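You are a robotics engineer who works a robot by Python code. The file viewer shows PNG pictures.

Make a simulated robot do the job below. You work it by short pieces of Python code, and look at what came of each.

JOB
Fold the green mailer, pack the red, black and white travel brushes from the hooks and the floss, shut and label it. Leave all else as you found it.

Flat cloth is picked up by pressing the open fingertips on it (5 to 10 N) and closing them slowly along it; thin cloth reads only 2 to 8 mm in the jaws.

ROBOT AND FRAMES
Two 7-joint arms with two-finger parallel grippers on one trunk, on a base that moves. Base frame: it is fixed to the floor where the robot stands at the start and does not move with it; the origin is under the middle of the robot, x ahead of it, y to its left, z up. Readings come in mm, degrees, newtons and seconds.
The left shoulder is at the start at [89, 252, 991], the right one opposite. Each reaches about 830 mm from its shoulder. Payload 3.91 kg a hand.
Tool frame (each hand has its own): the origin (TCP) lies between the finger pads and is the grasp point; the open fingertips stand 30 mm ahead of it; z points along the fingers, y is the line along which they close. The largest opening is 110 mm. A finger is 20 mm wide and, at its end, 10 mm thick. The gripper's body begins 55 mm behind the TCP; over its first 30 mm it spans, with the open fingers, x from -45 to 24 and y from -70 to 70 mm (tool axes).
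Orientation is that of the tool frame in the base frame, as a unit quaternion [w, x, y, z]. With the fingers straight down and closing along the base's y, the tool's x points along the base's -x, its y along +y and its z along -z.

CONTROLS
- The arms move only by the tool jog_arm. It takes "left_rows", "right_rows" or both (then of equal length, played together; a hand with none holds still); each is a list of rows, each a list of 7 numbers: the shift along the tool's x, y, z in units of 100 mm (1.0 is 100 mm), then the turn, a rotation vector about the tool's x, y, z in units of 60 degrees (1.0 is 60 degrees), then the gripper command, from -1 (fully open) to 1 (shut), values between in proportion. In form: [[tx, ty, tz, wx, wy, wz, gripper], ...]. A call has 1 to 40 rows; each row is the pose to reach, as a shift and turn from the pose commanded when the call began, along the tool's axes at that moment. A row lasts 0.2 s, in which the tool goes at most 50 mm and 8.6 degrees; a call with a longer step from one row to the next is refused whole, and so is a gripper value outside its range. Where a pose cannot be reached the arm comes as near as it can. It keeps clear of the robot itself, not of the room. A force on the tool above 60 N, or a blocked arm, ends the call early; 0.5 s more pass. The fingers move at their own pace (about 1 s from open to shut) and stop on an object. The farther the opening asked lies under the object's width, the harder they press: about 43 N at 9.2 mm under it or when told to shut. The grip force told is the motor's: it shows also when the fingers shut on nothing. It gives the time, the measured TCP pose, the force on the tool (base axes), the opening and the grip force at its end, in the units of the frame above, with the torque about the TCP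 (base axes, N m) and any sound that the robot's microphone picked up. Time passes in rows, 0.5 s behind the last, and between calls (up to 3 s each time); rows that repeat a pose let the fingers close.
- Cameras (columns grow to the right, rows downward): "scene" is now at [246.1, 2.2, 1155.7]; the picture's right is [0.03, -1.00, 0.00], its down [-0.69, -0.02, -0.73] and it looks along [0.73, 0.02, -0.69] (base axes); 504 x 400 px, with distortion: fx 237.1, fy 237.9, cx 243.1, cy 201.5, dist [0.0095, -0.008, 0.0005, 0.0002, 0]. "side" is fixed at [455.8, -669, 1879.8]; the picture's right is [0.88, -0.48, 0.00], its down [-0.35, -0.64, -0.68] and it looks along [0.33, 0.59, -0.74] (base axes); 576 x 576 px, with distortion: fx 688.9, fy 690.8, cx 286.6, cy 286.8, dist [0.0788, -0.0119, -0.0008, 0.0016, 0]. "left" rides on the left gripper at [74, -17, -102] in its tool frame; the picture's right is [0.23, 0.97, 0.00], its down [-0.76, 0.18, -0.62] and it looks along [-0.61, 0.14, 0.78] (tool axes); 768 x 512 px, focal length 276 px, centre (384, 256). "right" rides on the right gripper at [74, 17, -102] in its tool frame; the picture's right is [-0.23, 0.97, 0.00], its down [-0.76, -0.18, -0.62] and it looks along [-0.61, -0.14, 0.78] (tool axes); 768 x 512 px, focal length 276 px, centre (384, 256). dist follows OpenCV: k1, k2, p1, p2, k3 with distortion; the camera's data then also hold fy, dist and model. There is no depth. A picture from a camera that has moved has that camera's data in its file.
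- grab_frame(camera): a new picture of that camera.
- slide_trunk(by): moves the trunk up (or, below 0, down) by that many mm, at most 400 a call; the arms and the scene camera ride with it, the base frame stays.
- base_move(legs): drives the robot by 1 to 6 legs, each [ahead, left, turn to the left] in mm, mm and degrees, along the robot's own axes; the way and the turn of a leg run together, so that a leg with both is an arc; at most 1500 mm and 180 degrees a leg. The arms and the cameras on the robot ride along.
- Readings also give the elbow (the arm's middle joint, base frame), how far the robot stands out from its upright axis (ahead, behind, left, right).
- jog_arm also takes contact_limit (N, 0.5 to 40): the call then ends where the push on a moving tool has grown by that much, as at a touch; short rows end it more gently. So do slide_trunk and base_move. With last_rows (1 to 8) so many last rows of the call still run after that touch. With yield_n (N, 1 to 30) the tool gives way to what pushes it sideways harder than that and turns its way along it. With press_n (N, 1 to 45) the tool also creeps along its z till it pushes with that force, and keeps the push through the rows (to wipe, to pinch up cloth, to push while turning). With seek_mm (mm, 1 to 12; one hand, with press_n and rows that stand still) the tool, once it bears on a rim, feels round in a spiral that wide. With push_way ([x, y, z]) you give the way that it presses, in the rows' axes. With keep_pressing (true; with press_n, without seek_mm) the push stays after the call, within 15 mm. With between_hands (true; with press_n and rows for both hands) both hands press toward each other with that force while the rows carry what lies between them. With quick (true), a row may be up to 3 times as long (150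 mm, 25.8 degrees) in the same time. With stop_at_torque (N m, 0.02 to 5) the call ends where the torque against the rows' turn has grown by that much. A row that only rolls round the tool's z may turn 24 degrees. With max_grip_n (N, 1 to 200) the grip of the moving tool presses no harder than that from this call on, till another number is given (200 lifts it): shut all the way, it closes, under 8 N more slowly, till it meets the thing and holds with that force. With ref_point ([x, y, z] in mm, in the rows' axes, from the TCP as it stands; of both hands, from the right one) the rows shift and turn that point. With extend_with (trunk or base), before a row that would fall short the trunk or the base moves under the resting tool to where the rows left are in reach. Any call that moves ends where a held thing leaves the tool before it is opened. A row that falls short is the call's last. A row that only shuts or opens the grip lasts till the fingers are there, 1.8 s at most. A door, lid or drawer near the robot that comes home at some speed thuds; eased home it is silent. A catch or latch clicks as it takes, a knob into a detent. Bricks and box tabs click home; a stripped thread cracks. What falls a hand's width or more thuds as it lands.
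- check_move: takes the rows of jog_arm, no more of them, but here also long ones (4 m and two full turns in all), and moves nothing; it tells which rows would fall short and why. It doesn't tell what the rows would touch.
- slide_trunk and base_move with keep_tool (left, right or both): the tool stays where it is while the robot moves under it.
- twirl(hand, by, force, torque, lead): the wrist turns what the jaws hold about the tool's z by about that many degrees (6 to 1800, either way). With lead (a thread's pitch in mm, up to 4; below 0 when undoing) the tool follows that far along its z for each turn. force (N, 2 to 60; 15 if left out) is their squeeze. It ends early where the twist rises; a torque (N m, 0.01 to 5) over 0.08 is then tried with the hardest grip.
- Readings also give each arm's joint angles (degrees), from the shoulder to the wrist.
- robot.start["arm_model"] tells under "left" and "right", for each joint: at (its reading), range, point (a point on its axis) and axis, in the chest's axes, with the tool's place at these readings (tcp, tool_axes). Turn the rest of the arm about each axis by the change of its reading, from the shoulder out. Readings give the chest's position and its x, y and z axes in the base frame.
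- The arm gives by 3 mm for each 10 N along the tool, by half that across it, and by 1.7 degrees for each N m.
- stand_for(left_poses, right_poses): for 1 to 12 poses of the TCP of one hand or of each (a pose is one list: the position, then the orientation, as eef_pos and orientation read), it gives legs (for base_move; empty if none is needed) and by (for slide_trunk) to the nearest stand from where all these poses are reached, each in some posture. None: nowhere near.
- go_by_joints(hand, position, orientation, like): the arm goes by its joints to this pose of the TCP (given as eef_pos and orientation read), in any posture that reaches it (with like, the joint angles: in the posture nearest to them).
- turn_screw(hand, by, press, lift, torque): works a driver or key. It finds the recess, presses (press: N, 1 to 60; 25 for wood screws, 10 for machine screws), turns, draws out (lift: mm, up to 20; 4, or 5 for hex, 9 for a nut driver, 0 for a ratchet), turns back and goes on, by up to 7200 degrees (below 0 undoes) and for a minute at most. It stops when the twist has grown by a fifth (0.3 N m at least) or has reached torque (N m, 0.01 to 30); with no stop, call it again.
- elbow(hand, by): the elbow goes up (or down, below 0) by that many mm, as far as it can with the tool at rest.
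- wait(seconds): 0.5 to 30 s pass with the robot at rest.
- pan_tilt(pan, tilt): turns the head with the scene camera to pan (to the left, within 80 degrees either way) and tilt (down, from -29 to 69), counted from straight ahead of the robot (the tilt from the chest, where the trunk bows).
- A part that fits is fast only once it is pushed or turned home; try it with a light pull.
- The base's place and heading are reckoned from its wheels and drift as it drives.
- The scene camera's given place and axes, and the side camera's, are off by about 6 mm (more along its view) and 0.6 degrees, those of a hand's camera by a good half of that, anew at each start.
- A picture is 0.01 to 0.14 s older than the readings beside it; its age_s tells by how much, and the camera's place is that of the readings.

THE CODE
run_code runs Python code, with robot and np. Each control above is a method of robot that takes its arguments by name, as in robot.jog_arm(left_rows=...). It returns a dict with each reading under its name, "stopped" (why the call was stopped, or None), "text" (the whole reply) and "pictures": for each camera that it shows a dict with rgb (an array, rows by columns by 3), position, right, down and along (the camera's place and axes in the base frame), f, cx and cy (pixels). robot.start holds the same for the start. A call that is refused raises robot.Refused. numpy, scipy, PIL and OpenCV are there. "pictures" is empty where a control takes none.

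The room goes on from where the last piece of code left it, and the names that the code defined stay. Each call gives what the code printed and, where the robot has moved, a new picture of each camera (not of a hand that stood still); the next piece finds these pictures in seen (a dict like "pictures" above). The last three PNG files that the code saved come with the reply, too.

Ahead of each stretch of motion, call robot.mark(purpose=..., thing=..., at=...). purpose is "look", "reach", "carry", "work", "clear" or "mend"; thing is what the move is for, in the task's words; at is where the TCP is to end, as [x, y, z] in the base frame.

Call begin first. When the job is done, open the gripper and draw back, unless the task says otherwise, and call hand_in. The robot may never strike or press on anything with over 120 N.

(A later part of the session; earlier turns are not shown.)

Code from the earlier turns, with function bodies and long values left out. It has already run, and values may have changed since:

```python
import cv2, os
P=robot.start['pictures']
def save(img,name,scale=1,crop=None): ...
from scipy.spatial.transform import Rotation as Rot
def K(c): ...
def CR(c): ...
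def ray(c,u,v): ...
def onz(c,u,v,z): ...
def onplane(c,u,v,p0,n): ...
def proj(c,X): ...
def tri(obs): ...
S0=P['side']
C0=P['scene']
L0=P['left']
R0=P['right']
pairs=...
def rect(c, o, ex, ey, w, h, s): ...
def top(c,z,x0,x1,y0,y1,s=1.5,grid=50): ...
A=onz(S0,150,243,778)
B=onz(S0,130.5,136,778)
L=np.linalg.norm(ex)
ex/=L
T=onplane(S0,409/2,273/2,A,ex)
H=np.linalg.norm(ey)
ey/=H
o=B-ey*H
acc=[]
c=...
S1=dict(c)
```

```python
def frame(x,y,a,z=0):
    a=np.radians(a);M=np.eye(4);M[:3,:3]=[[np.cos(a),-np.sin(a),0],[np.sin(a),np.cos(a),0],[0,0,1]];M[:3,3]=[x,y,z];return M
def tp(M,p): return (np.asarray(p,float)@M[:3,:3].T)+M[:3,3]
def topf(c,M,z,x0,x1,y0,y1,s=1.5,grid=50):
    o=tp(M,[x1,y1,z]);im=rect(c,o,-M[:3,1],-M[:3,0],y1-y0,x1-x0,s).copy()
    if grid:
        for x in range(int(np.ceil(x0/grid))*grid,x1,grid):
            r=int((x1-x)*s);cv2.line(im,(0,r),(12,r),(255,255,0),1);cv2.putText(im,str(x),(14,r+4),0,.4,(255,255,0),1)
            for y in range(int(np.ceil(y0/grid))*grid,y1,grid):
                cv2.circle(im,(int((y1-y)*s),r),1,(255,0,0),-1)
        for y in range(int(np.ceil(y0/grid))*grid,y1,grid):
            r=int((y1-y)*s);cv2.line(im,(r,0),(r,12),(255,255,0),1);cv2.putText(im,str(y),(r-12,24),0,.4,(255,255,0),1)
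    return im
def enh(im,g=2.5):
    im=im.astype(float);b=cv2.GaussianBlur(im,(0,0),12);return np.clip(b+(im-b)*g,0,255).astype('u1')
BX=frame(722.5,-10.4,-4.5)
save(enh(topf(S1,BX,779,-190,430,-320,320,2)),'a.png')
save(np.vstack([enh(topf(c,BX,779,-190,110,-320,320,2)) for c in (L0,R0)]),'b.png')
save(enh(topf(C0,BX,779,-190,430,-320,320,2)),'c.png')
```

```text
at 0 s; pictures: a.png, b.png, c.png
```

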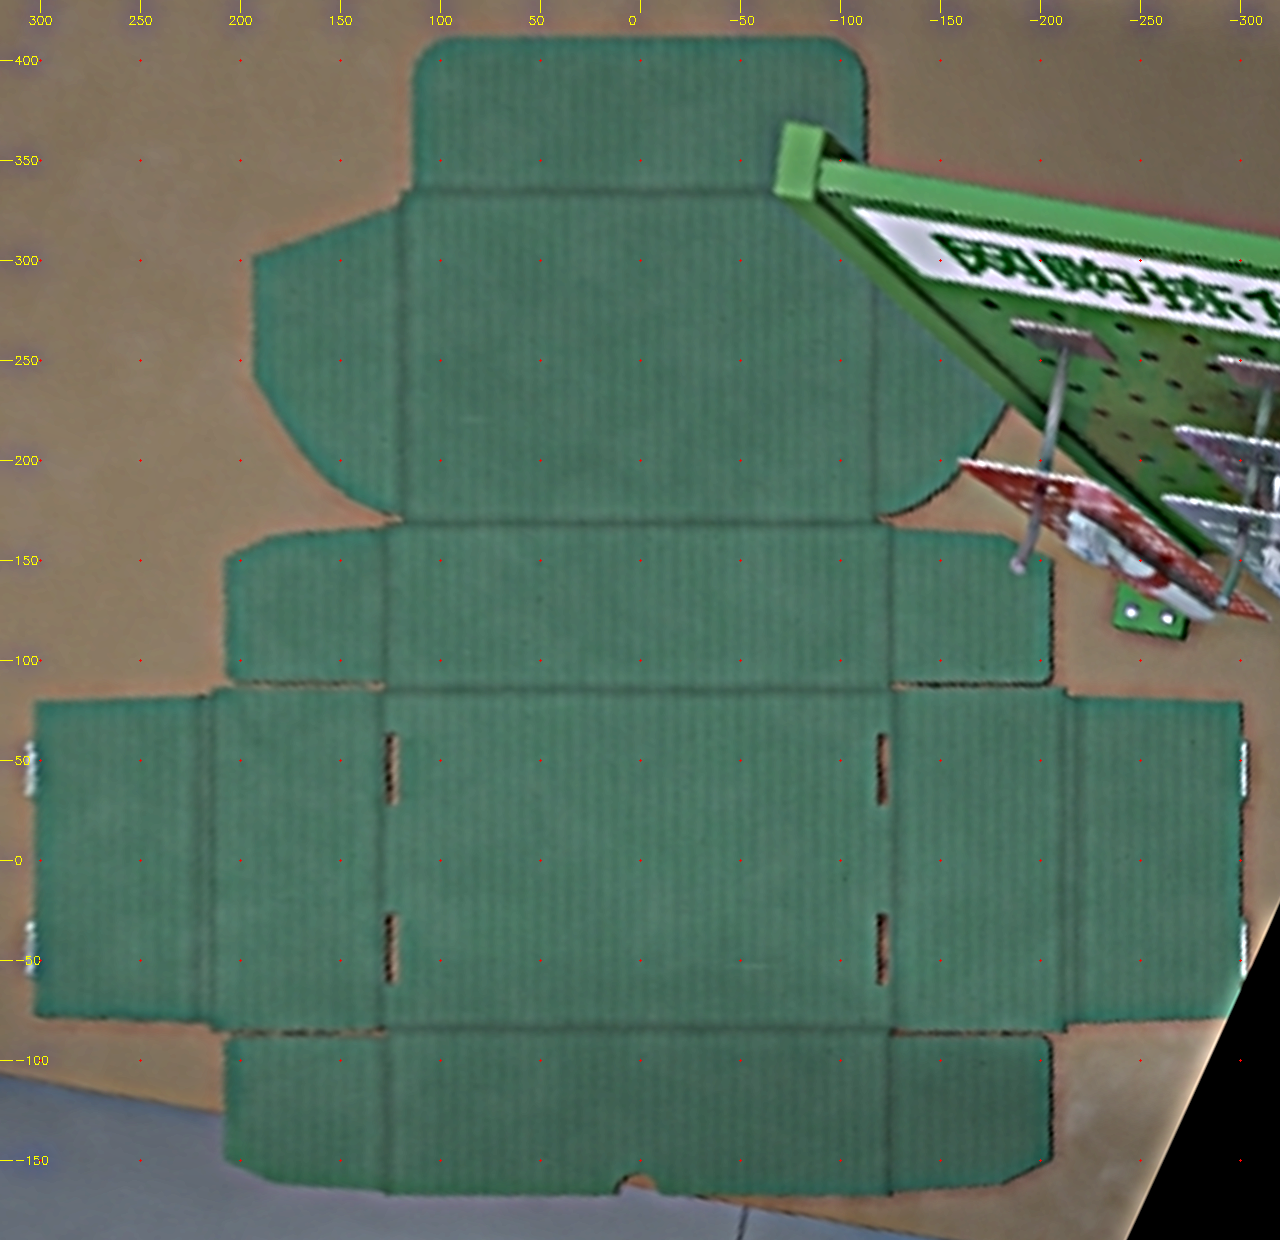

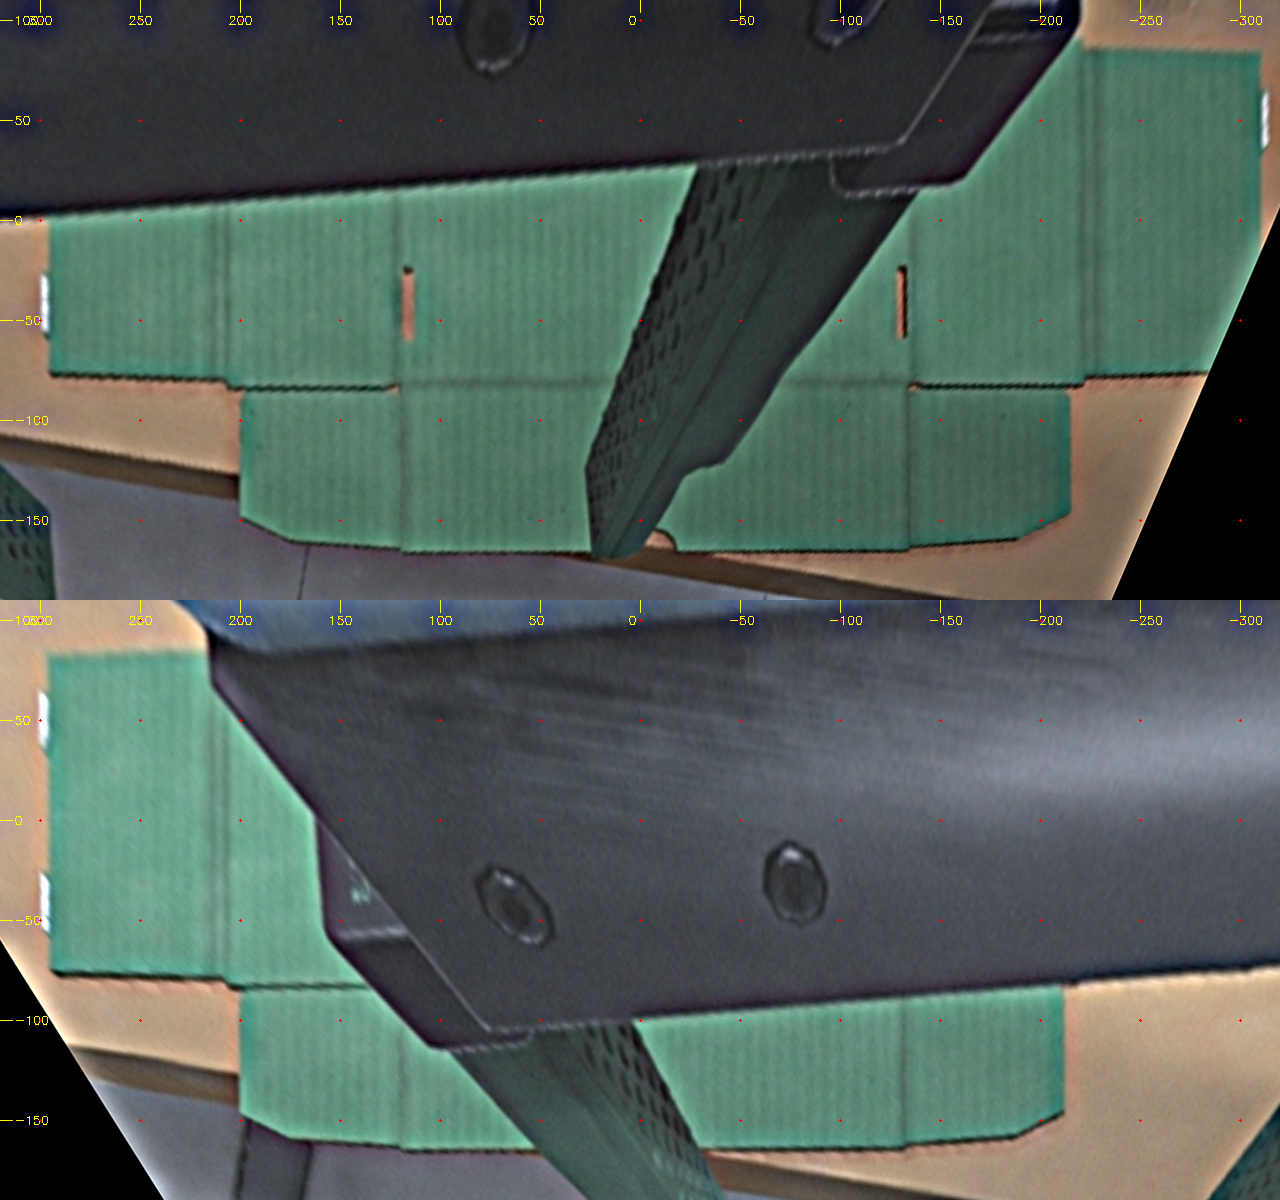

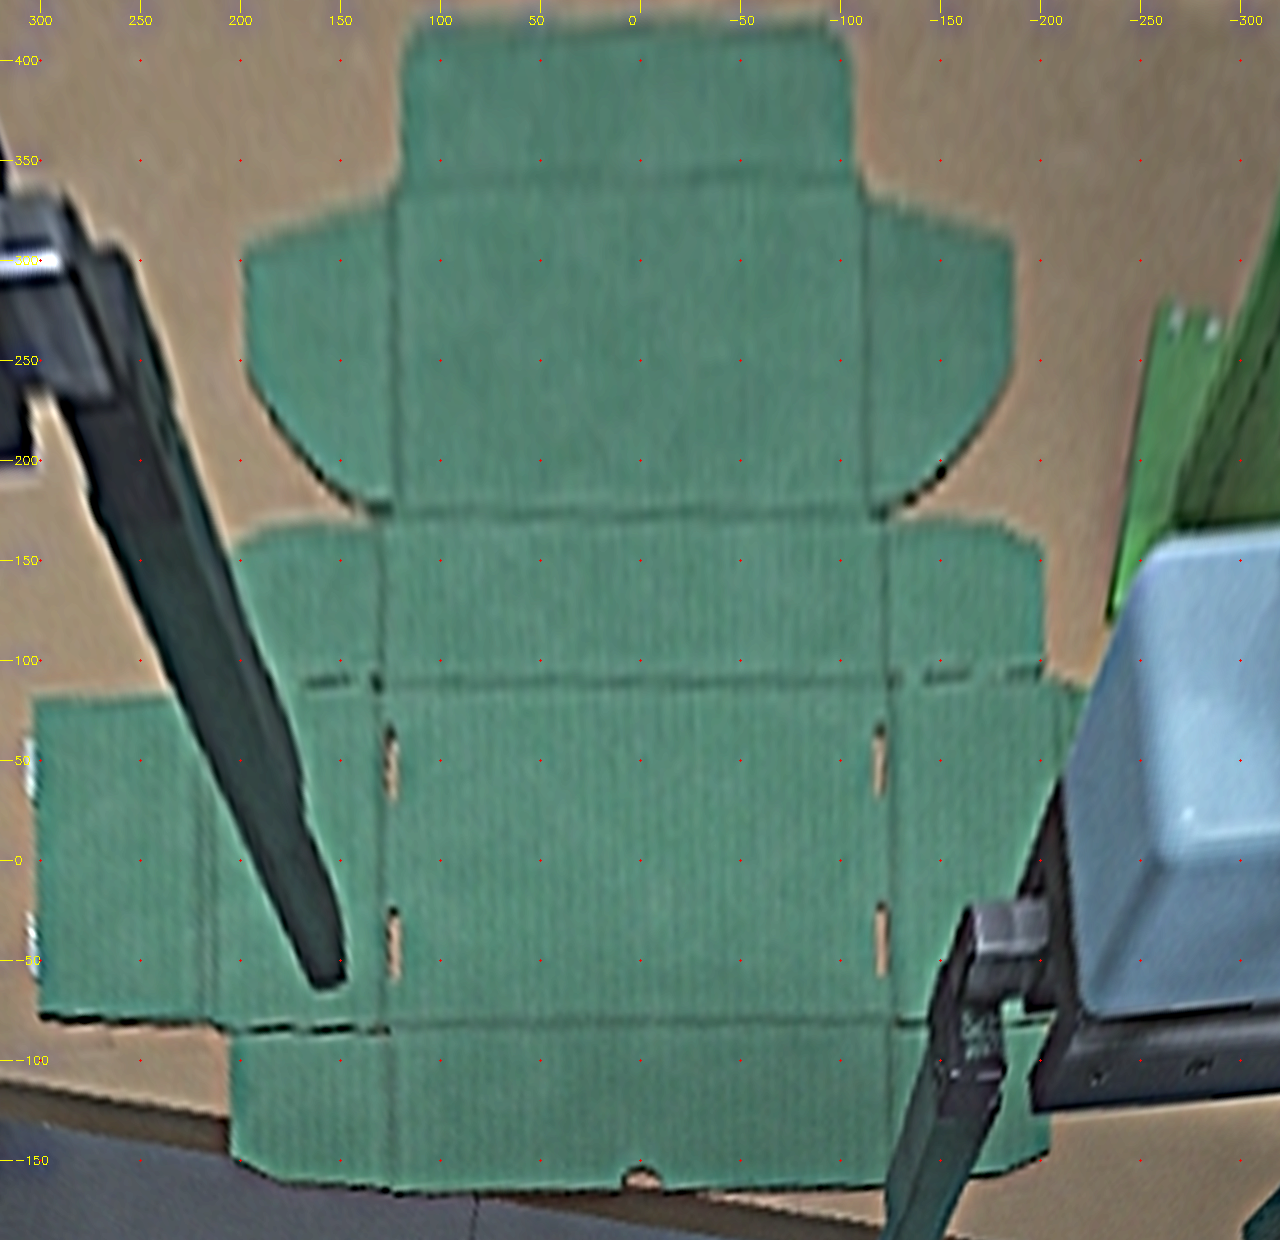

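```python
a=cv2.resize(R0['rgb'][165:285,470:590],None,fx=6,fy=6,interpolation=cv2.INTER_CUBIC)
b=cv2.resize(R0['rgb'][210:330,190:310],None,fx=6,fy=6,interpolation=cv2.INTER_CUBIC)
g=lambda im,p=0.6:(255*(im/255.)**p).astype('u1')
save(g(np.hstack([a,b])),'a.png')
save(g(S1['rgb']),'b.png',4,(0,180,150,576))
AM=robot.start['arm_model']
def fk(hand,q,ch):
    m=AM[hand];T=np.eye(4);pts=[];axs=[]
    for i in range(7):
        p=np.array(m['point'][i]);ax=np.array(m['axis'][i]);ax=ax/np.linalg.norm(ax)
        pts.append(tp(ch@T,p));axs.append((ch@T)[:3,:3]@ax)
        Rm=Rot.from_rotvec(ax*np.radians(q[i]-m['at'][i])).as_matrix()
        D=np.eye(4);D[:3,:3]=Rm;D[:3,3]=p-Rm@p;T=T@D
    E=np.eye(4);E[:3,:3]=np.array(m['tool_axes']).T;E[:3,3]=m['tcp']
    return ch@T@E,np.array(pts),np.array(axs)
def chest(r):
    M=np.eye(4);M[:3,:3]=np.array(r['chest axes']).T;M[:3,3]=r['chest position'];return M
st=robot.start
for h in('left','right'):
    E,pts,_=fk(h,st[h+'_joint angles'],chest(st));print(E.round(2),pts)
print(robot.stand_for(left_poses=[[900,200,810,0,0,1,0]]))
print(robot.stand_for(left_poses=[[1140,0,810,0,0,1,0]]))
print(robot.check_move(left_rows=[[-4,0,1.8,0,0,0,0]]))
```

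```text
[[ -1.   -0.   -0.  479.6]
 [ -0.    1.    0.  137.7]
 [  0.    0.   -1.  991.4]
 [  0.    0.    0.    1. ]] [[  90.   181.4  991.4]
 [  90.   251.4  991.4]
 [ 175.1  302.3 1003.1]
 [ 385.8  397.6 1044.5]
 [ 434.6  321.1 1092.6]
 [ 479.7  137.5 1181.4]
 [ 479.7  137.6 1126.4]]
[[  -1.    0.    0.  410.]
 [   0.    1.   -0. -139.]
 [  -0.   -0.   -1.  945.]
 [   0.    0.    0.    1.]] [[  90.  -182.6  991.4]
 [  90.  -252.6  991.4]
 [ 173.4 -307.6  988.9]
 [ 382.5 -414.1  997.5]
 [ 411.1 -328.1 1046.1]
 [ 409.8 -139.  1135. ]
 [ 409.9 -139.1 1079.9]]
{'stopped': None, 'text': 'legs: [[300.0, 0.0, 0.0]]\nby: 0.0', 'legs': [[300.0, 0.0, 0.0]], 'by': 0.0, 'pictures': {}}
{'stopped': None, 'text': 'legs: [[450.0, -150.0, 0.0], [0.0, 0.0, -30.0]]\nby: 100.0', 'legs': [[450.0, -150.0, 0.0], [0.0, 0.0, -30.0]], 'by': 100.0, 'pictures': {}}
{'stopped': None, 'text': 'left hand would fall short: row 1 (row 1: the arm is stretched; short by 175.0 mm and 0.0 degrees; no clear posture reaches the last pose from here; it does with the base 200.0 mm ahead and 0.0 to the left and the trunk moved by -150.0; with extend_with the robot looks for a place from which the rows are in reach)', 'left hand would fall short': 'row 1 (row 1: the arm is stretched; short by 175.0 mm and 0.0 degrees; no clear posture reaches the last pose from here; it does with the base 200.0 mm ahead and 0.0 to the left and the trunk moved by -150.0; with extend_with the robot looks for a place from which the rows are in reach)', 'pictures': {}}
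at 0 s; pictures: scene, side, a.png, b.png
```

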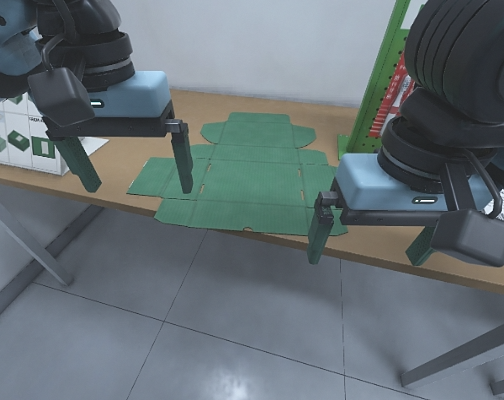

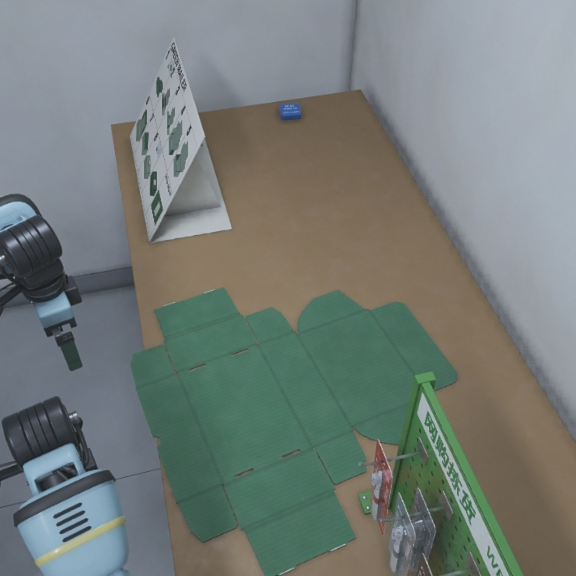

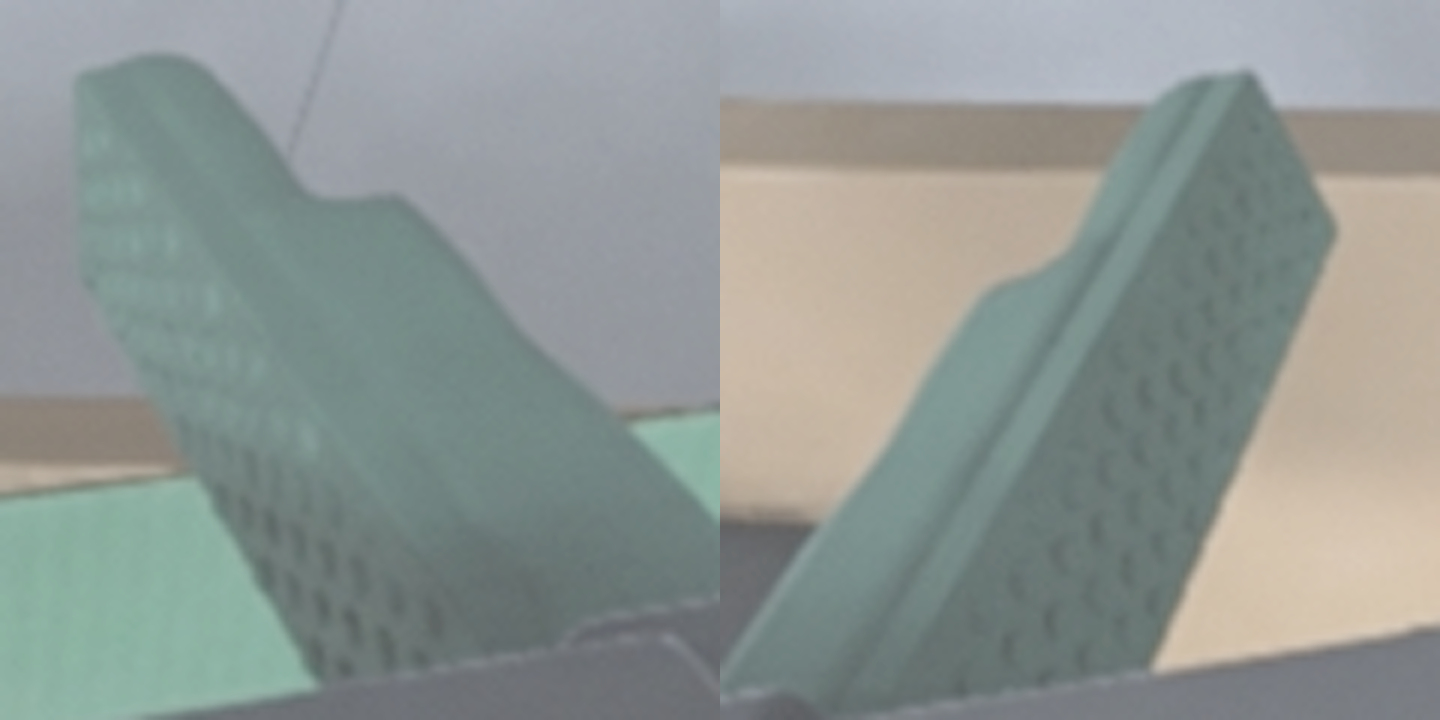

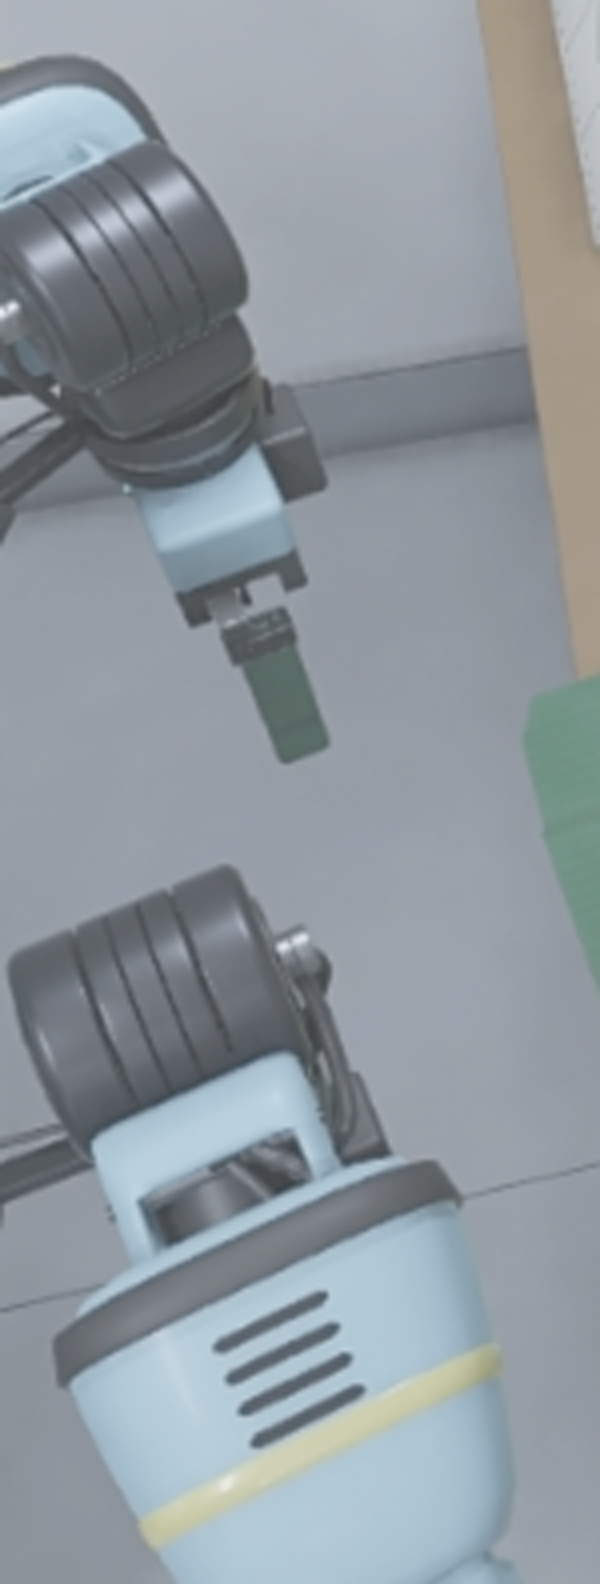

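```python
TB=frame(0,0,-14.6); iTB=np.linalg.inv(TB)
tv=TB[:3,0];tu=TB[:3,1]
for p in [(814.8,978,778),(499.8,-228.8,778),(1510.5,796.3,778),(1213.9,-356.2,778),(722.5,-10.4,778),(896,-293,778),(1270,795,778),A,B,T]:
    print(tp(iTB,p))
for tvv in (930,940,950):
    print(tvv,[tp(iTB,onplane(S0,u,v,tv*tvv,tv)) for u,v in [(425,378),(421,453),(444,505),(472,565)]])
hb=onplane(S0,421,453,tv*935,tv)
print('tip',tp(iTB,onplane(S0,360,464,hb,tu)),'pack top',tp(iTB,onplane(S0,383,460,hb,tu)))
print([tp(iTB,onplane(S0,u,v,tv*870,tv)) for u,v in [(378,440),(391,470),(383,534),(372,500)]])
print([tp(iTB,onplane(C0,u/2.5,v/2.5,tv*870,tv)) for u,v in [(925,340),(1005,135)]])
print([tp(iTB,onz(R0,60+u/2,200+v/2,778)) for u,v in [(140,186),(290,197)]])
print([tp(iTB,onz(R0,60+u/2,200+v/2,778)) for u,v in [(0,72),(700,82),(1410,93)]],[tp(iTB,onz(L0,u/2.5,100+v/2.5,778)) for u,v in [(235,0),(560,152),(1195,421)]])
save(S1,'a.png',5,(340,360,540,576))
```

```text
[ 542.  1151.8  778. ]
[541.3 -95.4 778. ]
[1261.  1151.3  778. ]
[1264.5  -38.7  778. ]
[701.8 172.1 778. ]
[940.9 -57.7 778. ]
[1028.6 1089.5  778. ]
[588.3 660.8 778. ]
[ 587.  1088.8  778. ]
[ 739.   661.2 1043. ]
930 [array([ 930. ,  -43.8, 1095.3]), array([930. , -80.9, 955.7]), array([ 930. , -164.1,  957.4]), array([ 930. , -250.5,  964. ])]
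940 [array([ 940. ,  -28.6, 1070.8]), array([940. , -66.8, 926.9]), array([ 940. , -152.6,  928.6]), array([ 940. , -241.7,  935.4])]
950 [array([ 950. ,  -13.3, 1046.3]), array([950. , -52.7, 898. ]), array([ 950. , -141.1,  899.8]), array([ 950. , -232.8,  906.8])]
tip [837.9 -73.8 951. ] pack top [874.1 -73.8 946.9]
[array([870. , -55.4, 975.1]), array([ 870. , -108.1,  981.3]), array([ 870. , -125.4,  806.6]), array([870. , -71.4, 814.1])]
[array([870. , -95.6, 856.6]), array([ 870. ,  -94.3, 1040.3])]
[array([ 642.5, -376.9,  778. ]), array([ 651.3, -277.2,  778. ])]
[array([ 547.6, -406.5,  778. ]), array([544.8,   4.1, 778. ]), array([542.5, 434.7, 778. ])] [array([543.1, -17.2, 778. ]), array([546.8, 107.6, 778. ]), array([539.5, 471.5, 778. ])]
at 0 s; pictures: a.png
```

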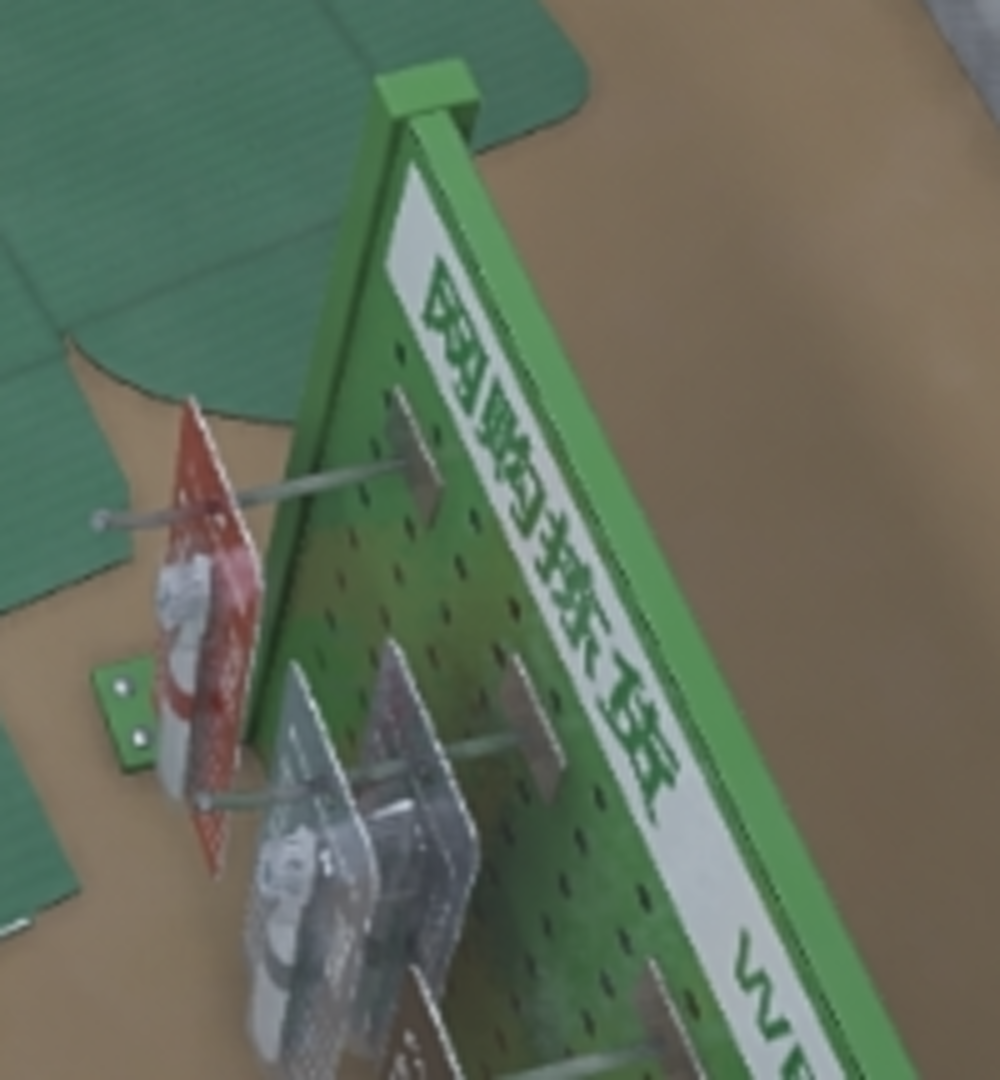

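```python
lib=r'''
import numpy as np, cv2
from scipy.spatial.transform import Rotation as Rot, Slerp
from scipy.interpolate import PchipInterpolator
rad=np.radians
def RX(a): return Rot.from_euler('x',a,degrees=True).as_matrix()
def RY(a): return Rot.from_euler('y',a,degrees=True).as_matrix()
def RZ(a): return Rot.from_euler('z',a,degrees=True).as_matrix()
def H(R=None,p=(0,0,0)):
    M=np.eye(4)
    if R is not None: M[:3,:3]=R
    M[:3,3]=p; return M
def TR(x,y,z): return H(None,(x,y,z))
def about(p,R): return H(None,p)@H(R)@H(None,-np.array(p,float))
inv=np.linalg.inv
def unit(v): v=np.array(v,float); return v/np.linalg.norm(v)
def ori(z,x):
    z=unit(z);x=np.array(x,float);x=unit(x-z*(x@z));return np.array([x,np.cross(z,x),z]).T
DOWN=ori([0,0,-1],[-1,0,0])
def tipP(R,p,off=(0,0,30)): return H(R,np.array(p,float)-R@np.array(off,float))
def q2R(q): return Rot.from_quat([q[1],q[2],q[3],q[0]]).as_matrix()
def R2q(R): q=Rot.from_matrix(R).as_quat(); return [q[3],q[0],q[1],q[2]]
def pose(r,h): return H(q2R(r[h+'_orientation']),r[h+'_eef_pos'])
def gc(op): return float(np.clip(1-2*op/110.,-1,1))
# blank model: box frame x=v (to lid), y=u (left), z=0 mid-plane of the base
BV=84.5;BU=127.5;FW=83.;BW=84.;EU=126.;EL=80.5;LD=165.;LU=118.;WG=74.;TK=77.;OW=84.5;ST=6.;IW=83.5
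def panels(a):
    g=lambda k:a.get(k,0.)
    out={}
    out['base']=(np.eye(4),[(-BV,-BU),(BV,-BU),(BV,BU),(-BV,BU)])
    F=TR(-BV,0,0)@H(RY(g('F')));B=TR(BV,0,0)@H(RY(-g('B')))
    out['F']=(F,[(0,-EU),(0,EU),(-FW,EU),(-FW,-EU)]);out['B']=(B,[(0,-EU),(0,EU),(BW,EU),(BW,-EU)])
    L=B@TR(BW,0,0)@H(RY(-g('L')));out['L']=(L,[(0,-LU),(0,LU),(LD,LU),(LD,-LU)])
    out['T']=(L@TR(LD,0,0)@H(RY(-g('T'))),[(0,-113),(0,113),(57,113),(71,107),(TK,93),(TK,-93),(71,-107),(57,-113)])
    for s,n in((1,'l'),(-1,'r')):
        ear=[(3,0),(3,EL),(66,EL),(77,57),(81,0)]
        out['Fe'+n]=(F@TR(0,s*EU,0)@H(RX(s*g('Fe'+n))),[(-x,s*y) for x,y in ear])
        out['Be'+n]=(B@TR(0,s*EU,0)@H(RX(s*g('Be'+n))),[(x,s*y) for x,y in ear])
        out['W'+n]=(L@TR(0,s*LU,0)@H(RX(s*g('W'+n))),[(x,s*y) for x,y in [(3,0),(8,18),(20,36),(40,54),(73,WG),(133,WG),(158,0)]])
        O=TR(0,s*BU,0)@H(RX(s*g('O'+n)));out['O'+n]=(O,[(-BV,0),(BV,0),(BV,s*OW),(-BV,s*OW)])
        S=O@TR(0,s*OW,0)@H(RX(s*g('I'+n)/2));out['S'+n]=(S,[(-82,0),(82,0),(82,s*ST),(-82,s*ST)])
        I=S@TR(0,s*ST,0)@H(RX(s*g('I'+n)/2));out['I'+n]=(I,[(-82,0),(82,0),(79,s*IW),(-79,s*IW)])
    return out
def polys(M,a): return {k:(np.c_[np.array(p,float),np.zeros(len(p))]@(M@T)[:3,:3].T+(M@T)[:3,3]) for k,(T,p) in panels(a).items()}
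def hand_boxes(h,op):
    s=-1 if h=='left' else 1; g=op/2
    return {'f+':((-10,10),(g,g+10),(13,30)),'f-':((-10,10),(-g-10,-g),(13,30)),
     'F+':((-10,10),(g,g+15),(-38,13)),'F-':((-10,10),(-g-15,-g),(-38,13)),
     'c+':((-13,13),(g,g+17),(-55,-38)),'c-':((-13,13),(-g-17,-g),(-55,-38)),
     'body':((-24,24),(-62,62),(-98,-55)),'conn':((-45,-24),(-30,30),(-110,-60)),'fl':((-40,40),(-40,40),(-140,-98)),
     'cam':((58,106),(s*19-25,s*19+25),(-135,-88)),'wr':((-52,52),(-52,52),(-240,-140))}
def box_corners(b): return np.array([[x,y,z] for x in b[0] for y in b[1] for z in b[2]],float)
def sample_poly(P,step=5):
    pts=[];c=P.mean(0)
    for i in range(len(P)):
        a,b=P[i],P[(i+1)%len(P)]
        n=int(np.linalg.norm(b-a)/step)+2;m=int(max(np.linalg.norm(a-c),np.linalg.norm(b-c))/step)+2
        e=a+(b-a)*np.linspace(0,1,n)[:,None]
        pts.append((c+(e-c)[None]*np.linspace(0,1,m)[:,None,None]).reshape(-1,3))
    return np.vstack(pts)
def box_dist(b,X):
    lo=np.array([q[0] for q in b]);hi=np.array([q[1] for q in b]);d=np.maximum(lo-X,X-hi)
    return np.linalg.norm(np.maximum(d,0),axis=1)+np.minimum(d.max(1),0)
def clear(h,E,op,clouds,thr=8):
    iE=inv(E);res=[]
    hb=hand_boxes(h,op)
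    for k,X in clouds.items():
        Y=X@iE[:3,:3].T+iE[:3,3]
        for n,b in hb.items():
            d=box_dist(b,Y).min()
            if d<thr: res.append((n,k,round(float(d),1)))
    return res
def lowest(h,E,op):
    return {n:round(float((box_corners(b)@E[:3,:3].T+E[:3,3])[:,2].min()),1) for n,b in hand_boxes(h,op).items()}
def hand_cloud(h,E,op,step=8):
    pts=[]
    for b in hand_boxes(h,op).values():
        g=[np.linspace(q[0],q[1],int((q[1]-q[0])/step)+2) for q in b]
        pts.append(np.array(np.meshgrid(*g)).reshape(3,-1).T)
    return np.vstack(pts)@E[:3,:3].T+E[:3,3]
def keys(ks):
    """ks: list of (pose, opening); gives f(s), s in 0..1, a smooth path through them"""
    P=np.array([k[0][:3,3] for k in ks]);Rs=[k[0][:3,:3] for k in ks];G=np.array([k[1] for k in ks],float)
    d=[max(np.linalg.norm(P[i+1]-P[i]),3*np.degrees(Rot.from_matrix(Rs[i].T@Rs[i+1]).magnitude()),.5*abs(G[i+1]-G[i]),1e-3) for i in range(len(ks)-1)]
    t=np.r_[0,np.cumsum(d)];t/=t[-1]
    Q=Rot.from_matrix(np.array(Rs)).as_quat()
    for i in range(1,len(Q)):
        if Q[i]@Q[i-1]<0: Q[i]*=-1
    fp=PchipInterpolator(t,P);fq=PchipInterpolator(t,Q);fg=PchipInterpolator(t,G)
    def f(s): return H(Rot.from_quat(fq(s)).as_matrix(),fp(s)),float(fg(s))
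    return f
def timed(fs,v=30,w=6.5,gs=20,ease=2,nmin=2):
    """fs: dict hand->f(s). Gives per hand the list of (pose, opening) rows, evenly paced with soft ends"""
    S=np.linspace(0,1,301);cost=np.zeros(300)
    for f in fs.values():
        X=[f(s) for s in S]
        for i in range(300):
            a,b=X[i],X[i+1];vv=v(S[i]) if callable(v) else v
            cost[i]=max(cost[i],np.linalg.norm(a[0][:3,3]-b[0][:3,3])/vv,np.degrees(Rot.from_matrix(a[0][:3,:3].T@b[0][:3,:3]).magnitude())/w,abs(max(a[1],0)-max(b[1],0))/gs,1e-6)
    c=np.r_[0,np.cumsum(cost)];n=max(nmin,int(np.ceil(c[-1]+ease)))
    sp=np.minimum(1,np.minimum(np.arange(1,n+1),np.arange(n,0,-1))/(ease+1.)) if ease else np.ones(n)
    u=np.cumsum(sp)/sp.sum()*c[-1];ss=np.interp(u,c,S)
    return {h:[f(s) for s in ss] for h,f in fs.items()},ss
def rows_of(E0,path):
    out=[];i0=inv(E0)
    for E,op in path:
        D=i0@E
        out.append([*map(float,D[:3,3]/100),*map(float,np.degrees(Rot.from_matrix(D[:3,:3]).as_rotvec())/60),gc(op)])
    return out
'''
open('lib.py','w').write(lib);exec(lib)
def ik(hand,E,q0,ch,pref=None,it=60):
    q=np.array(q0,float);rg=np.array(AM[hand]['range'])
    for _ in range(it):
        F,pts,axs=fk(hand,q,ch)
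        e=np.r_[(E[:3,3]-F[:3,3])/300,Rot.from_matrix(E[:3,:3]@F[:3,:3].T).as_rotvec()]
        J=np.array([np.r_[np.cross(a,F[:3,3]-p)/300,a] for p,a in zip(pts,axs)]).T
        m=np.minimum(q-rg[:,0],rg[:,1]-q);push=np.where(m<25,(25-m)/25,0)**2*np.sign(rg.mean(1)-q)*0.1
        Ji=J.T@inv(J@J.T+1e-4*np.eye(6))
        dq=Ji@e+(np.eye(7)-Ji@J)@push
        dq*=min(1,0.3/np.abs(dq).max())
        q=np.clip(q+np.degrees(dq),rg[:,0],rg[:,1])
    F,pts,_=fk(hand,q,ch)
    return q,np.linalg.norm(E[:3,3]-F[:3,3]),np.degrees(Rot.from_matrix(E[:3,:3]@F[:3,:3].T).magnitude()),pts
ZT=778.;ZB=ZT+0.8
BX0=frame(723,-15,-4.6,ZB)
BX1=TB@frame(581,235,0,ZB)
def Lgrip(M,F,g=25,u=106,dep=19):
    W=M@panels({'F':F})['F'][0]
    R=ori([np.cos(rad(g)),-np.sin(rad(g)),0],[0,1,0])
    return W@tipP(R,[-FW+dep,u,0])
def Rear(M,B,psi,gam,d=42,r=42,s=-1,off=0):
    n='Ber' if s<0 else 'Bel'
    W=M@panels({'B':B,n:psi})[n][0]
    R=ori([-np.sin(rad(gam)),-s*np.cos(rad(gam)),0],[-1,0,0])
    return W@tipP(R,[r,s*d,off])
def side(M,s,u,hh,tilt,v=0):
    return M@tipP(RX(-s*tilt)@DOWN,[v,s*u,hh])
seqL=[('pinch',Lgrip(BX0,0)),('45',Lgrip(BX0,45)),('90',Lgrip(BX1,90)),('120',Lgrip(BX1,120)),('135',Lgrip(BX1,135)),('90',Lgrip(BX1,90)),
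 ('flap',side(BX1,1,285,-15,45,-70)),('up',side(BX1,1,135,140,45,-30)),('dn',side(BX1,1,100,85,20,0)),('end',side(BX1,1,124,26,0,0))]
seqR=[('ear',Rear(BX1,0,42,0)),('45',Rear(BX1,45,32,25)),('90',Rear(BX1,90,0,40)),('120',Rear(BX1,120,0,40)),('e45',Rear(BX1,90,45,55)),('e115',Rear(BX1,90,115,70)),
 ('flap',side(BX1,-1,285,-15,45,-70)),('up',side(BX1,-1,135,140,45,-30)),('dn',side(BX1,-1,100,85,20,0)),('end',side(BX1,-1,124,26,0,0))]
for r_ in (60,120):
  RB=TB@frame(r_,235,0);ch=RB@chest(st)
  print('r',r_)
  for h,seq in(('left',seqL),('right',seqR)):
    q=st[h+'_joint angles']
    for n,E in seq:
        q,e1,e2,pts=ik(h,E,q,ch);print(h,n,q.round(0),round(e1,1),round(e2,1),'elb',tp(iTB,pts[3]).round(0),'wr',tp(iTB,pts[5]).round(0))
    path=[(inv(RB)@E,20) for n,E in seq]
    print(robot.check_move(**{h+'_rows':rows_of(pose(st,h),path)})['text'])
```

```text
r 60
left pinch [ 144.  -22. -147.  129. -164.  115. -104.] 28.6 4.9 elb [ 446.  348. 1061.] wr [313. 281. 791.]
left 45 [ 150.   22. -118.  134. -142.   67. -139.] 0.0 0.0 elb [ 446.  586. 1109.] wr [402. 317. 965.]
left 90 [ 103.   42.  -53.  124.  -87.   93. -172.] 0.0 21.0 elb [398. 692. 905.] wr [ 496.  434. 1042.]
left 120 [  95.   25.  -40.   94.  -78.  115. -172.] 3.3 22.3 elb [427. 608. 850.] wr [ 629.  434. 1007.]
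left 135 [  97.   21.  -43.   77.  -70.  115. -172.] 18.8 23.9 elb [439. 585. 855.] wr [686. 435. 963.]
left 90 [  99.   39.  -47.  124.  -89.   97. -172.] 0.0 20.8 elb [400. 681. 884.] wr [ 496.  434. 1042.]
left flap [  62.   71.  -27.  111.  -66.   75. -155.] 0.0 0.0 elb [228. 796. 892.] wr [511. 676. 919.]
left up [  97.   45.  -36.  111.  -75.   89. -118.] 0.0 0.0 elb [380. 707. 893.] wr [ 551.  526. 1074.]
left dn [ 116.   35.  -62.  103.  -86.   95. -113.] 0.0 0.0 elb [436. 655. 952.] wr [ 581.  410. 1071.]
left end [ 127.   32.  -85.  102.  -89.   95. -110.] 0.0 0.0 elb [449. 636. 996.] wr [ 581.  359. 1025.]
left hand would fall short: row 1, 2, 3, 4, 5, 6, 7 (row 1: the arm would meet the robot's body; short by 26.0 mm and 13.0 degrees; another posture of the arm reaches the last pose; with extend_with the robot looks for a place from which the rows are in reach)
right ear [101.  33. -49.  69. 103. -84.  27.] 0.0 0.0 elb [ 422. -182.  887.] wr [707. -86. 954.]
right 45 [ 96.  38. -44.  81. 103. -81.  -4.] 0.0 0.0 elb [ 398. -208.  874.] wr [671. -96. 965.]
right 90 [ 94.  38. -40.  82. 103. -85. -57.] 0.0 0.0 elb [ 393. -209.  865.] wr [ 666. -102.  962.]
right 120 [ 79.  48. -34. 106.  92. -62. -69.] 0.0 0.0 elb [ 326. -255.  836.] wr [ 574. -102.  938.]
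right e45 [ 92.  42. -44. 115.  67. -84.  11.] 0.0 0.0 elb [ 376. -226.  861.] wr [ 547.  -10. 1001.]
right e115 [129.  26. -87. 103.  74. -97. 101.] 0.0 0.0 elb [ 463. -134. 1008.] wr [ 559.  159. 1027.]
right flap [103.  79. -76. 111. 125. -63.  18.] 0.0 0.0 elb [ 236. -339.  962.] wr [ 511. -206.  919.]
right up [122.  56. -69. 111. 119. -69.  54.] 0.0 0.0 elb [ 358. -279.  985.] wr [ 551.  -56. 1074.]
right dn [130.  39. -81. 103. 104. -82.  66.] 0.0 0.0 elb [ 428. -202. 1013.] wr [ 581.   60. 1071.]
right end [131.  32. -91. 102.  95. -91.  70.] 0.0 0.0 elb [ 448. -167. 1018.] wr [ 581.  111. 1025.]
every row is in reach
r 120
left pinch [ 139.  -23. -147.  135. -160.  115. -102.] 33.2 13.1 elb [ 508.  341. 1034.] wr [328. 298. 788.]
left 45 [ 150.   19. -115.  144. -141.   77. -131.] 0.0 0.0 elb [ 512.  567. 1109.] wr [402. 317. 965.]
left 90 [ 104.   46.  -54.  136.  -85.   89. -172.] 0.0 11.9 elb [446. 711. 916.] wr [ 496.  434. 1042.]
left 120 [  89.   28.  -36.  109.  -75.  114. -172.] 0.0 12.5 elb [466. 625. 827.] wr [ 628.  434. 1007.]
left 135 [  89.   25.  -39.   95.  -68.  115. -172.] 8.7 12.9 elb [472. 609. 823.] wr [684. 434. 965.]
left 90 [  95.   41.  -44.  136.  -88.   99. -172.] 0.0 11.3 elb [449. 687. 872.] wr [ 496.  434. 1042.]
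left flap [  41.   86.  -16.  122.  -57.   61. -161.] 0.0 0.0 elb [241. 818. 965.] wr [511. 676. 919.]
left up [  92.   48.  -30.  124.  -73.   87. -111.] 0.0 0.0 elb [416. 725. 882.] wr [ 551.  526. 1074.]
left dn [ 113.   39.  -60.  117.  -84.   95. -103.] 0.0 0.0 elb [482. 674. 945.] wr [ 581.  410. 1071.]
left end [ 127.   35.  -84.  115.  -87.   95. -100.] 0.0 0.0 elb [499. 655. 996.] wr [ 581.  359. 1025.]
left hand would fall short: row 1, 2, 3, 4, 5, 6, 7 (row 1: the arm would meet the robot's body; short by 57.0 mm and 28.0 degrees; another posture of the arm reaches the last pose; with extend_with the robot looks for a place from which the rows are in reach)
right ear [ 95.  42. -48.  88. 105. -79.  36.] 0.0 0.0 elb [ 444. -225.  873.] wr [707. -86. 954.]
right 45 [ 90.  47. -42.  97. 105. -77.   3.] 0.0 0.0 elb [ 419. -246.  866.] wr [671. -96. 965.]
right 90 [ 87.  46. -38.  98. 105. -81. -50.] 0.0 0.0 elb [ 414. -244.  855.] wr [ 666. -102.  962.]
right 120 [ 71.  56. -31. 119.  92. -58. -63.] 0.0 0.0 elb [ 344. -285.  844.] wr [ 574. -102.  938.]
right e45 [ 87.  47. -40. 128.  66. -87.  19.] 0.0 0.0 elb [ 412. -246.  854.] wr [ 547.  -10. 1001.]
right e115 [134.  28. -92. 116.  78. -96. 112.] 0.0 0.0 elb [ 516. -147. 1030.] wr [ 559.  159. 1027.]
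right flap [111.  89. -89. 122. 126. -58.  17.] 0.0 0.0 elb [ 245. -350.  983.] wr [ 511. -206.  919.]
right up [128.  64. -76. 124. 122. -63.  58.] 0.0 0.0 elb [ 382. -304. 1004.] wr [ 551.  -56. 1074.]
right dn [135.  44. -86. 117. 106. -77.  74.] 0.0 0.0 elb [ 468. -225. 1034.] wr [ 581.   60. 1071.]
right end [136.  35. -96. 115.  98. -87.  79.] 0.0 0.0 elb [ 495. -185. 1040.] wr [ 581.  111. 1025.]
every row is in reach
at 0 s; pictures: scene, side
```

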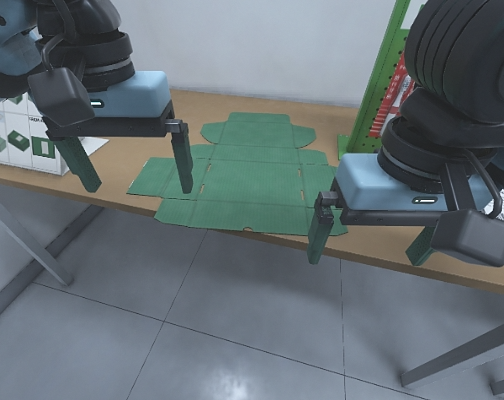

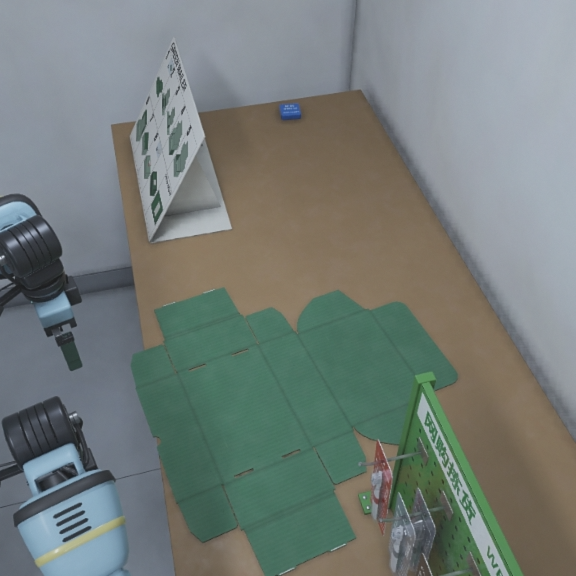

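```python
def Lgrip(M,F,g=25,u=106,dep=19):
    W=M@panels({'F':F})['F'][0]
    R=ori([np.cos(rad(g)),-np.sin(rad(g)),0],[0,-1,0])
    return W@tipP(R,[-FW+dep,u,0])
ch=chest(st)
def trace(h,seq,q,ch):
    for i,(n,E) in enumerate(seq):
        if i>0:
            f=keys([(seq[i-1][1],0),(E,0)])
            for s in np.linspace(0,1,8)[1:-1]: q=ik(h,f(s)[0],q,ch,it=6)[0]
        q,e1,e2,pts=ik(h,E,q,ch,it=20);print(h,n,q.round(0),round(e1,1),round(e2,1),'elb',tp(iTB,pts[3]).round(0),'wr',tp(iTB,pts[5]).round(0))
    return q
for g_ in (15,30,45):
    seqL=[('st',pose(st,'left')),('pre',Lgrip(BX0,0,g_,dep=-20)),('pinch',Lgrip(BX0,0,g_)),('45',Lgrip(BX0,45,g_)),('90',Lgrip(BX0,90,g_)),('120',Lgrip(BX0,120,g_)),('90',Lgrip(BX1,90,g_)),('120',Lgrip(BX1,120,g_)),('135',Lgrip(BX1,135,g_))]
    trace('left',seqL,st['left_joint angles'],ch)
    print(robot.check_move(left_rows=rows_of(pose(st,'left'),[(E,20) for n,E in seqL[1:]]))['text'])
trace('right',[('st',pose(st,'right'))]+seqR,st['right_joint angles'],ch)
print(robot.check_move(right_rows=rows_of(pose(st,'right'),[(E,20) for n,E in seqR]))['text'])
```

```text
left st [ 148.   34.  -84.  102.  -68.  103. -108.] 0.0 0.0 elb [ 247.  489. 1101.] wr [ 430.  254. 1181.]
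left pre [  33.   22.  -29.  135. -164.   41.  -59.] 80.9 33.9 elb [  3. 376. 677.] wr [257. 255. 803.]
left pinch [  31.  -13.   -6.  122. -154.   34. -125.] 0.0 0.0 elb [ 42. 193. 666.] wr [320. 265. 779.]
left 45 [  76.   18.  -29.  119. -151.   95.  -55.] 0.0 0.0 elb [218. 408. 760.] wr [399. 280. 974.]
left 90 [ 115.   16.  -55.   64. -102.  104.  -51.] 0.0 0.0 elb [321. 413. 947.] wr [ 592.  313. 1055.]
left 120 [130.  -7. -69.   2. -92. 115. -75.] 50.5 7.2 elb [ 356.  282. 1025.] wr [ 658.  340. 1040.]
left 90 [ 150.  -23.  -82.    2. -101.   89. -172.] 317.3 99.8 elb [ 322.  181. 1115.] wr [ 606.  149. 1231.]
left 120 [ 132.  -23.  -84.    2.  -99.  115. -126.] 168.7 50.7 elb [ 347.  187. 1023.] wr [ 653.  161. 1050.]
left 135 [127.   6. -87.  19. -76. 115. -79.] 18.0 20.3 elb [346. 355. 997.] wr [ 652.  393. 1005.]
left hand would fall short: row 3, 4, 5, 6, 7, 8 (row 3: the arm would meet the robot's body; short by 64.0 mm and 45.0 degrees; no clear posture reaches the last pose from here; it does with the base 100.0 mm ahead and 0.0 to the left; it does with the tool turned by [-2.0, -29.0, 5.0] degrees about the base axes; with extend_with the robot looks for a place from which the rows are in reach)
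left st [ 148.   34.  -84.  102.  -68.  103. -108.] 0.0 0.0 elb [ 247.  489. 1101.] wr [ 430.  254. 1181.]
left pre [  35.   24.  -20.  126. -151.   23.  -94.] 0.0 0.0 elb [ 11. 395. 683.] wr [294. 315. 779.]
left pinch [  40.   20.  -19.  119. -143.   25. -103.] 0.0 0.0 elb [ 46. 380. 678.] wr [332. 322. 779.]
left 45 [  69.   12.  -14.  116. -140.   91.  -72.] 0.0 0.0 elb [202. 375. 731.] wr [405. 334. 959.]
left 90 [ 106.   16.  -39.   66. -103.  103.  -54.] 0.0 0.0 elb [308. 418. 903.] wr [ 583.  366. 1033.]
left 120 [123.   4. -53.  19. -91. 115. -63.] 46.8 4.4 elb [347. 349. 990.] wr [ 652.  391. 1016.]
left 90 [111.  44. -59.  86. -75.  96. -62.] 0.0 0.0 elb [215. 535. 940.] wr [ 497.  451. 1033.]
left 120 [ 130.   19. -100.   35.  -47.  113.  -74.] 0.0 0.0 elb [ 316.  427. 1007.] wr [624. 451. 999.]
left 135 [ 126.    4. -116.    7.  -31.  115.  -79.] 31.9 17.7 elb [348. 346. 978.] wr [642. 439. 975.]
left hand would fall short: row 5, 6, 8 (row 5: the arm is stretched; short by 21.0 mm and 14.0 degrees; no clear posture reaches the last pose from here; it does with the base 100.0 mm ahead and 0.0 to the left; it does with the tool turned by [4.0, -28.0, 11.0] degrees about the base axes; with extend_with the robot looks for a place from which the rows are in reach)
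left st [ 148.   34.  -84.  102.  -68.  103. -108.] 0.0 0.0 elb [ 247.  489. 1101.] wr [ 430.  254. 1181.]
left pre [  56.   51.  -46.  119. -147.    3.  -74.] 0.0 0.0 elb [ 57. 527. 785.] wr [320. 366. 779.]
left pinch [  66.   49.  -53.  111. -141.   -0.  -77.] 0.0 0.0 elb [ 93. 529. 797.] wr [359. 372. 779.]
left 45 [ 98.  51. -64. 109. -97.  40. -64.] 0.0 0.0 elb [166. 552. 893.] wr [422. 384. 934.]
left 90 [115.  29. -66.  66. -68.  80. -61.] 0.0 0.0 elb [279. 476. 942.] wr [575. 411. 998.]
left 120 [125.   1. -70.   2. -62. 112. -71.] 38.0 0.8 elb [352. 326. 994.] wr [645. 424. 980.]
left 90 [ 125.  -23.  -93.    2.  -83.  115. -172.] 216.7 94.6 elb [349. 188. 984.] wr [656. 162. 980.]
left 120 [ 126.  -23.  -87.    2.  -71.  115. -138.] 251.2 73.4 elb [349. 188. 993.] wr [656. 162. 991.]
left 135 [123.   7. -82.   2. -54. 115. -74.] 26.7 17.7 elb [344. 361. 975.] wr [622. 492. 953.]
left hand would fall short: row 5, 8 (row 5: the arm is stretched; short by 16.0 mm and 10.0 degrees; no clear posture reaches the last pose from here; it does with the base 100.0 mm ahead and 0.0 to the left; it does with the tool turned by [9.0, -24.0, 15.0] degrees about the base axes; with extend_with the robot looks for a place from which the rows are in reach)
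right st [ 139.   38.  -77.  121.  110. -102.   86.] 0.0 0.0 elb [ 460. -328. 1060.] wr [ 431.  -30. 1135.]
right ear [112.  30. -68.  64. 108. -64.  39.] 0.0 0.0 elb [ 472. -284.  926.] wr [707. -86. 954.]
right 45 [109.  36. -65.  78. 104. -60.  11.] 0.0 0.0 elb [ 462. -319.  918.] wr [670. -96. 965.]
right 90 [106.  36. -62.  80. 103. -63. -42.] 0.0 0.0 elb [ 458. -323.  907.] wr [ 666. -102.  962.]
right 120 [101.  45. -66. 104.  73. -43. -36.] 0.0 0.0 elb [ 433. -373.  895.] wr [ 574. -102.  938.]
right e45 [108.  31. -64. 102.  58. -79.  34.] 0.0 0.0 elb [ 467. -294.  910.] wr [ 547.  -10. 1001.]
right e115 [ 124.    5.  -80.   70.   64. -103.  100.] 0.0 0.0 elb [ 473. -135.  983.] wr [ 559.  159. 1027.]
right flap [ 89.  66. -60. 121.  97. -53.  59.] 0.0 0.0 elb [ 356. -472.  909.] wr [ 511. -206.  919.]
right up [114.  37. -60. 104.  95. -70.  79.] 0.0 0.0 elb [ 466. -324.  948.] wr [ 551.  -56. 1074.]
right dn [124.  19. -72.  83.  90. -87.  77.] 0.0 0.0 elb [ 485. -221.  986.] wr [ 581.   60. 1071.]
right end [127.  13. -85.  75.  89. -95.  77.] 0.0 0.0 elb [ 482. -180.  996.] wr [ 581.  111. 1025.]
every row is in reach
at 0 s; pictures: scene, side
```

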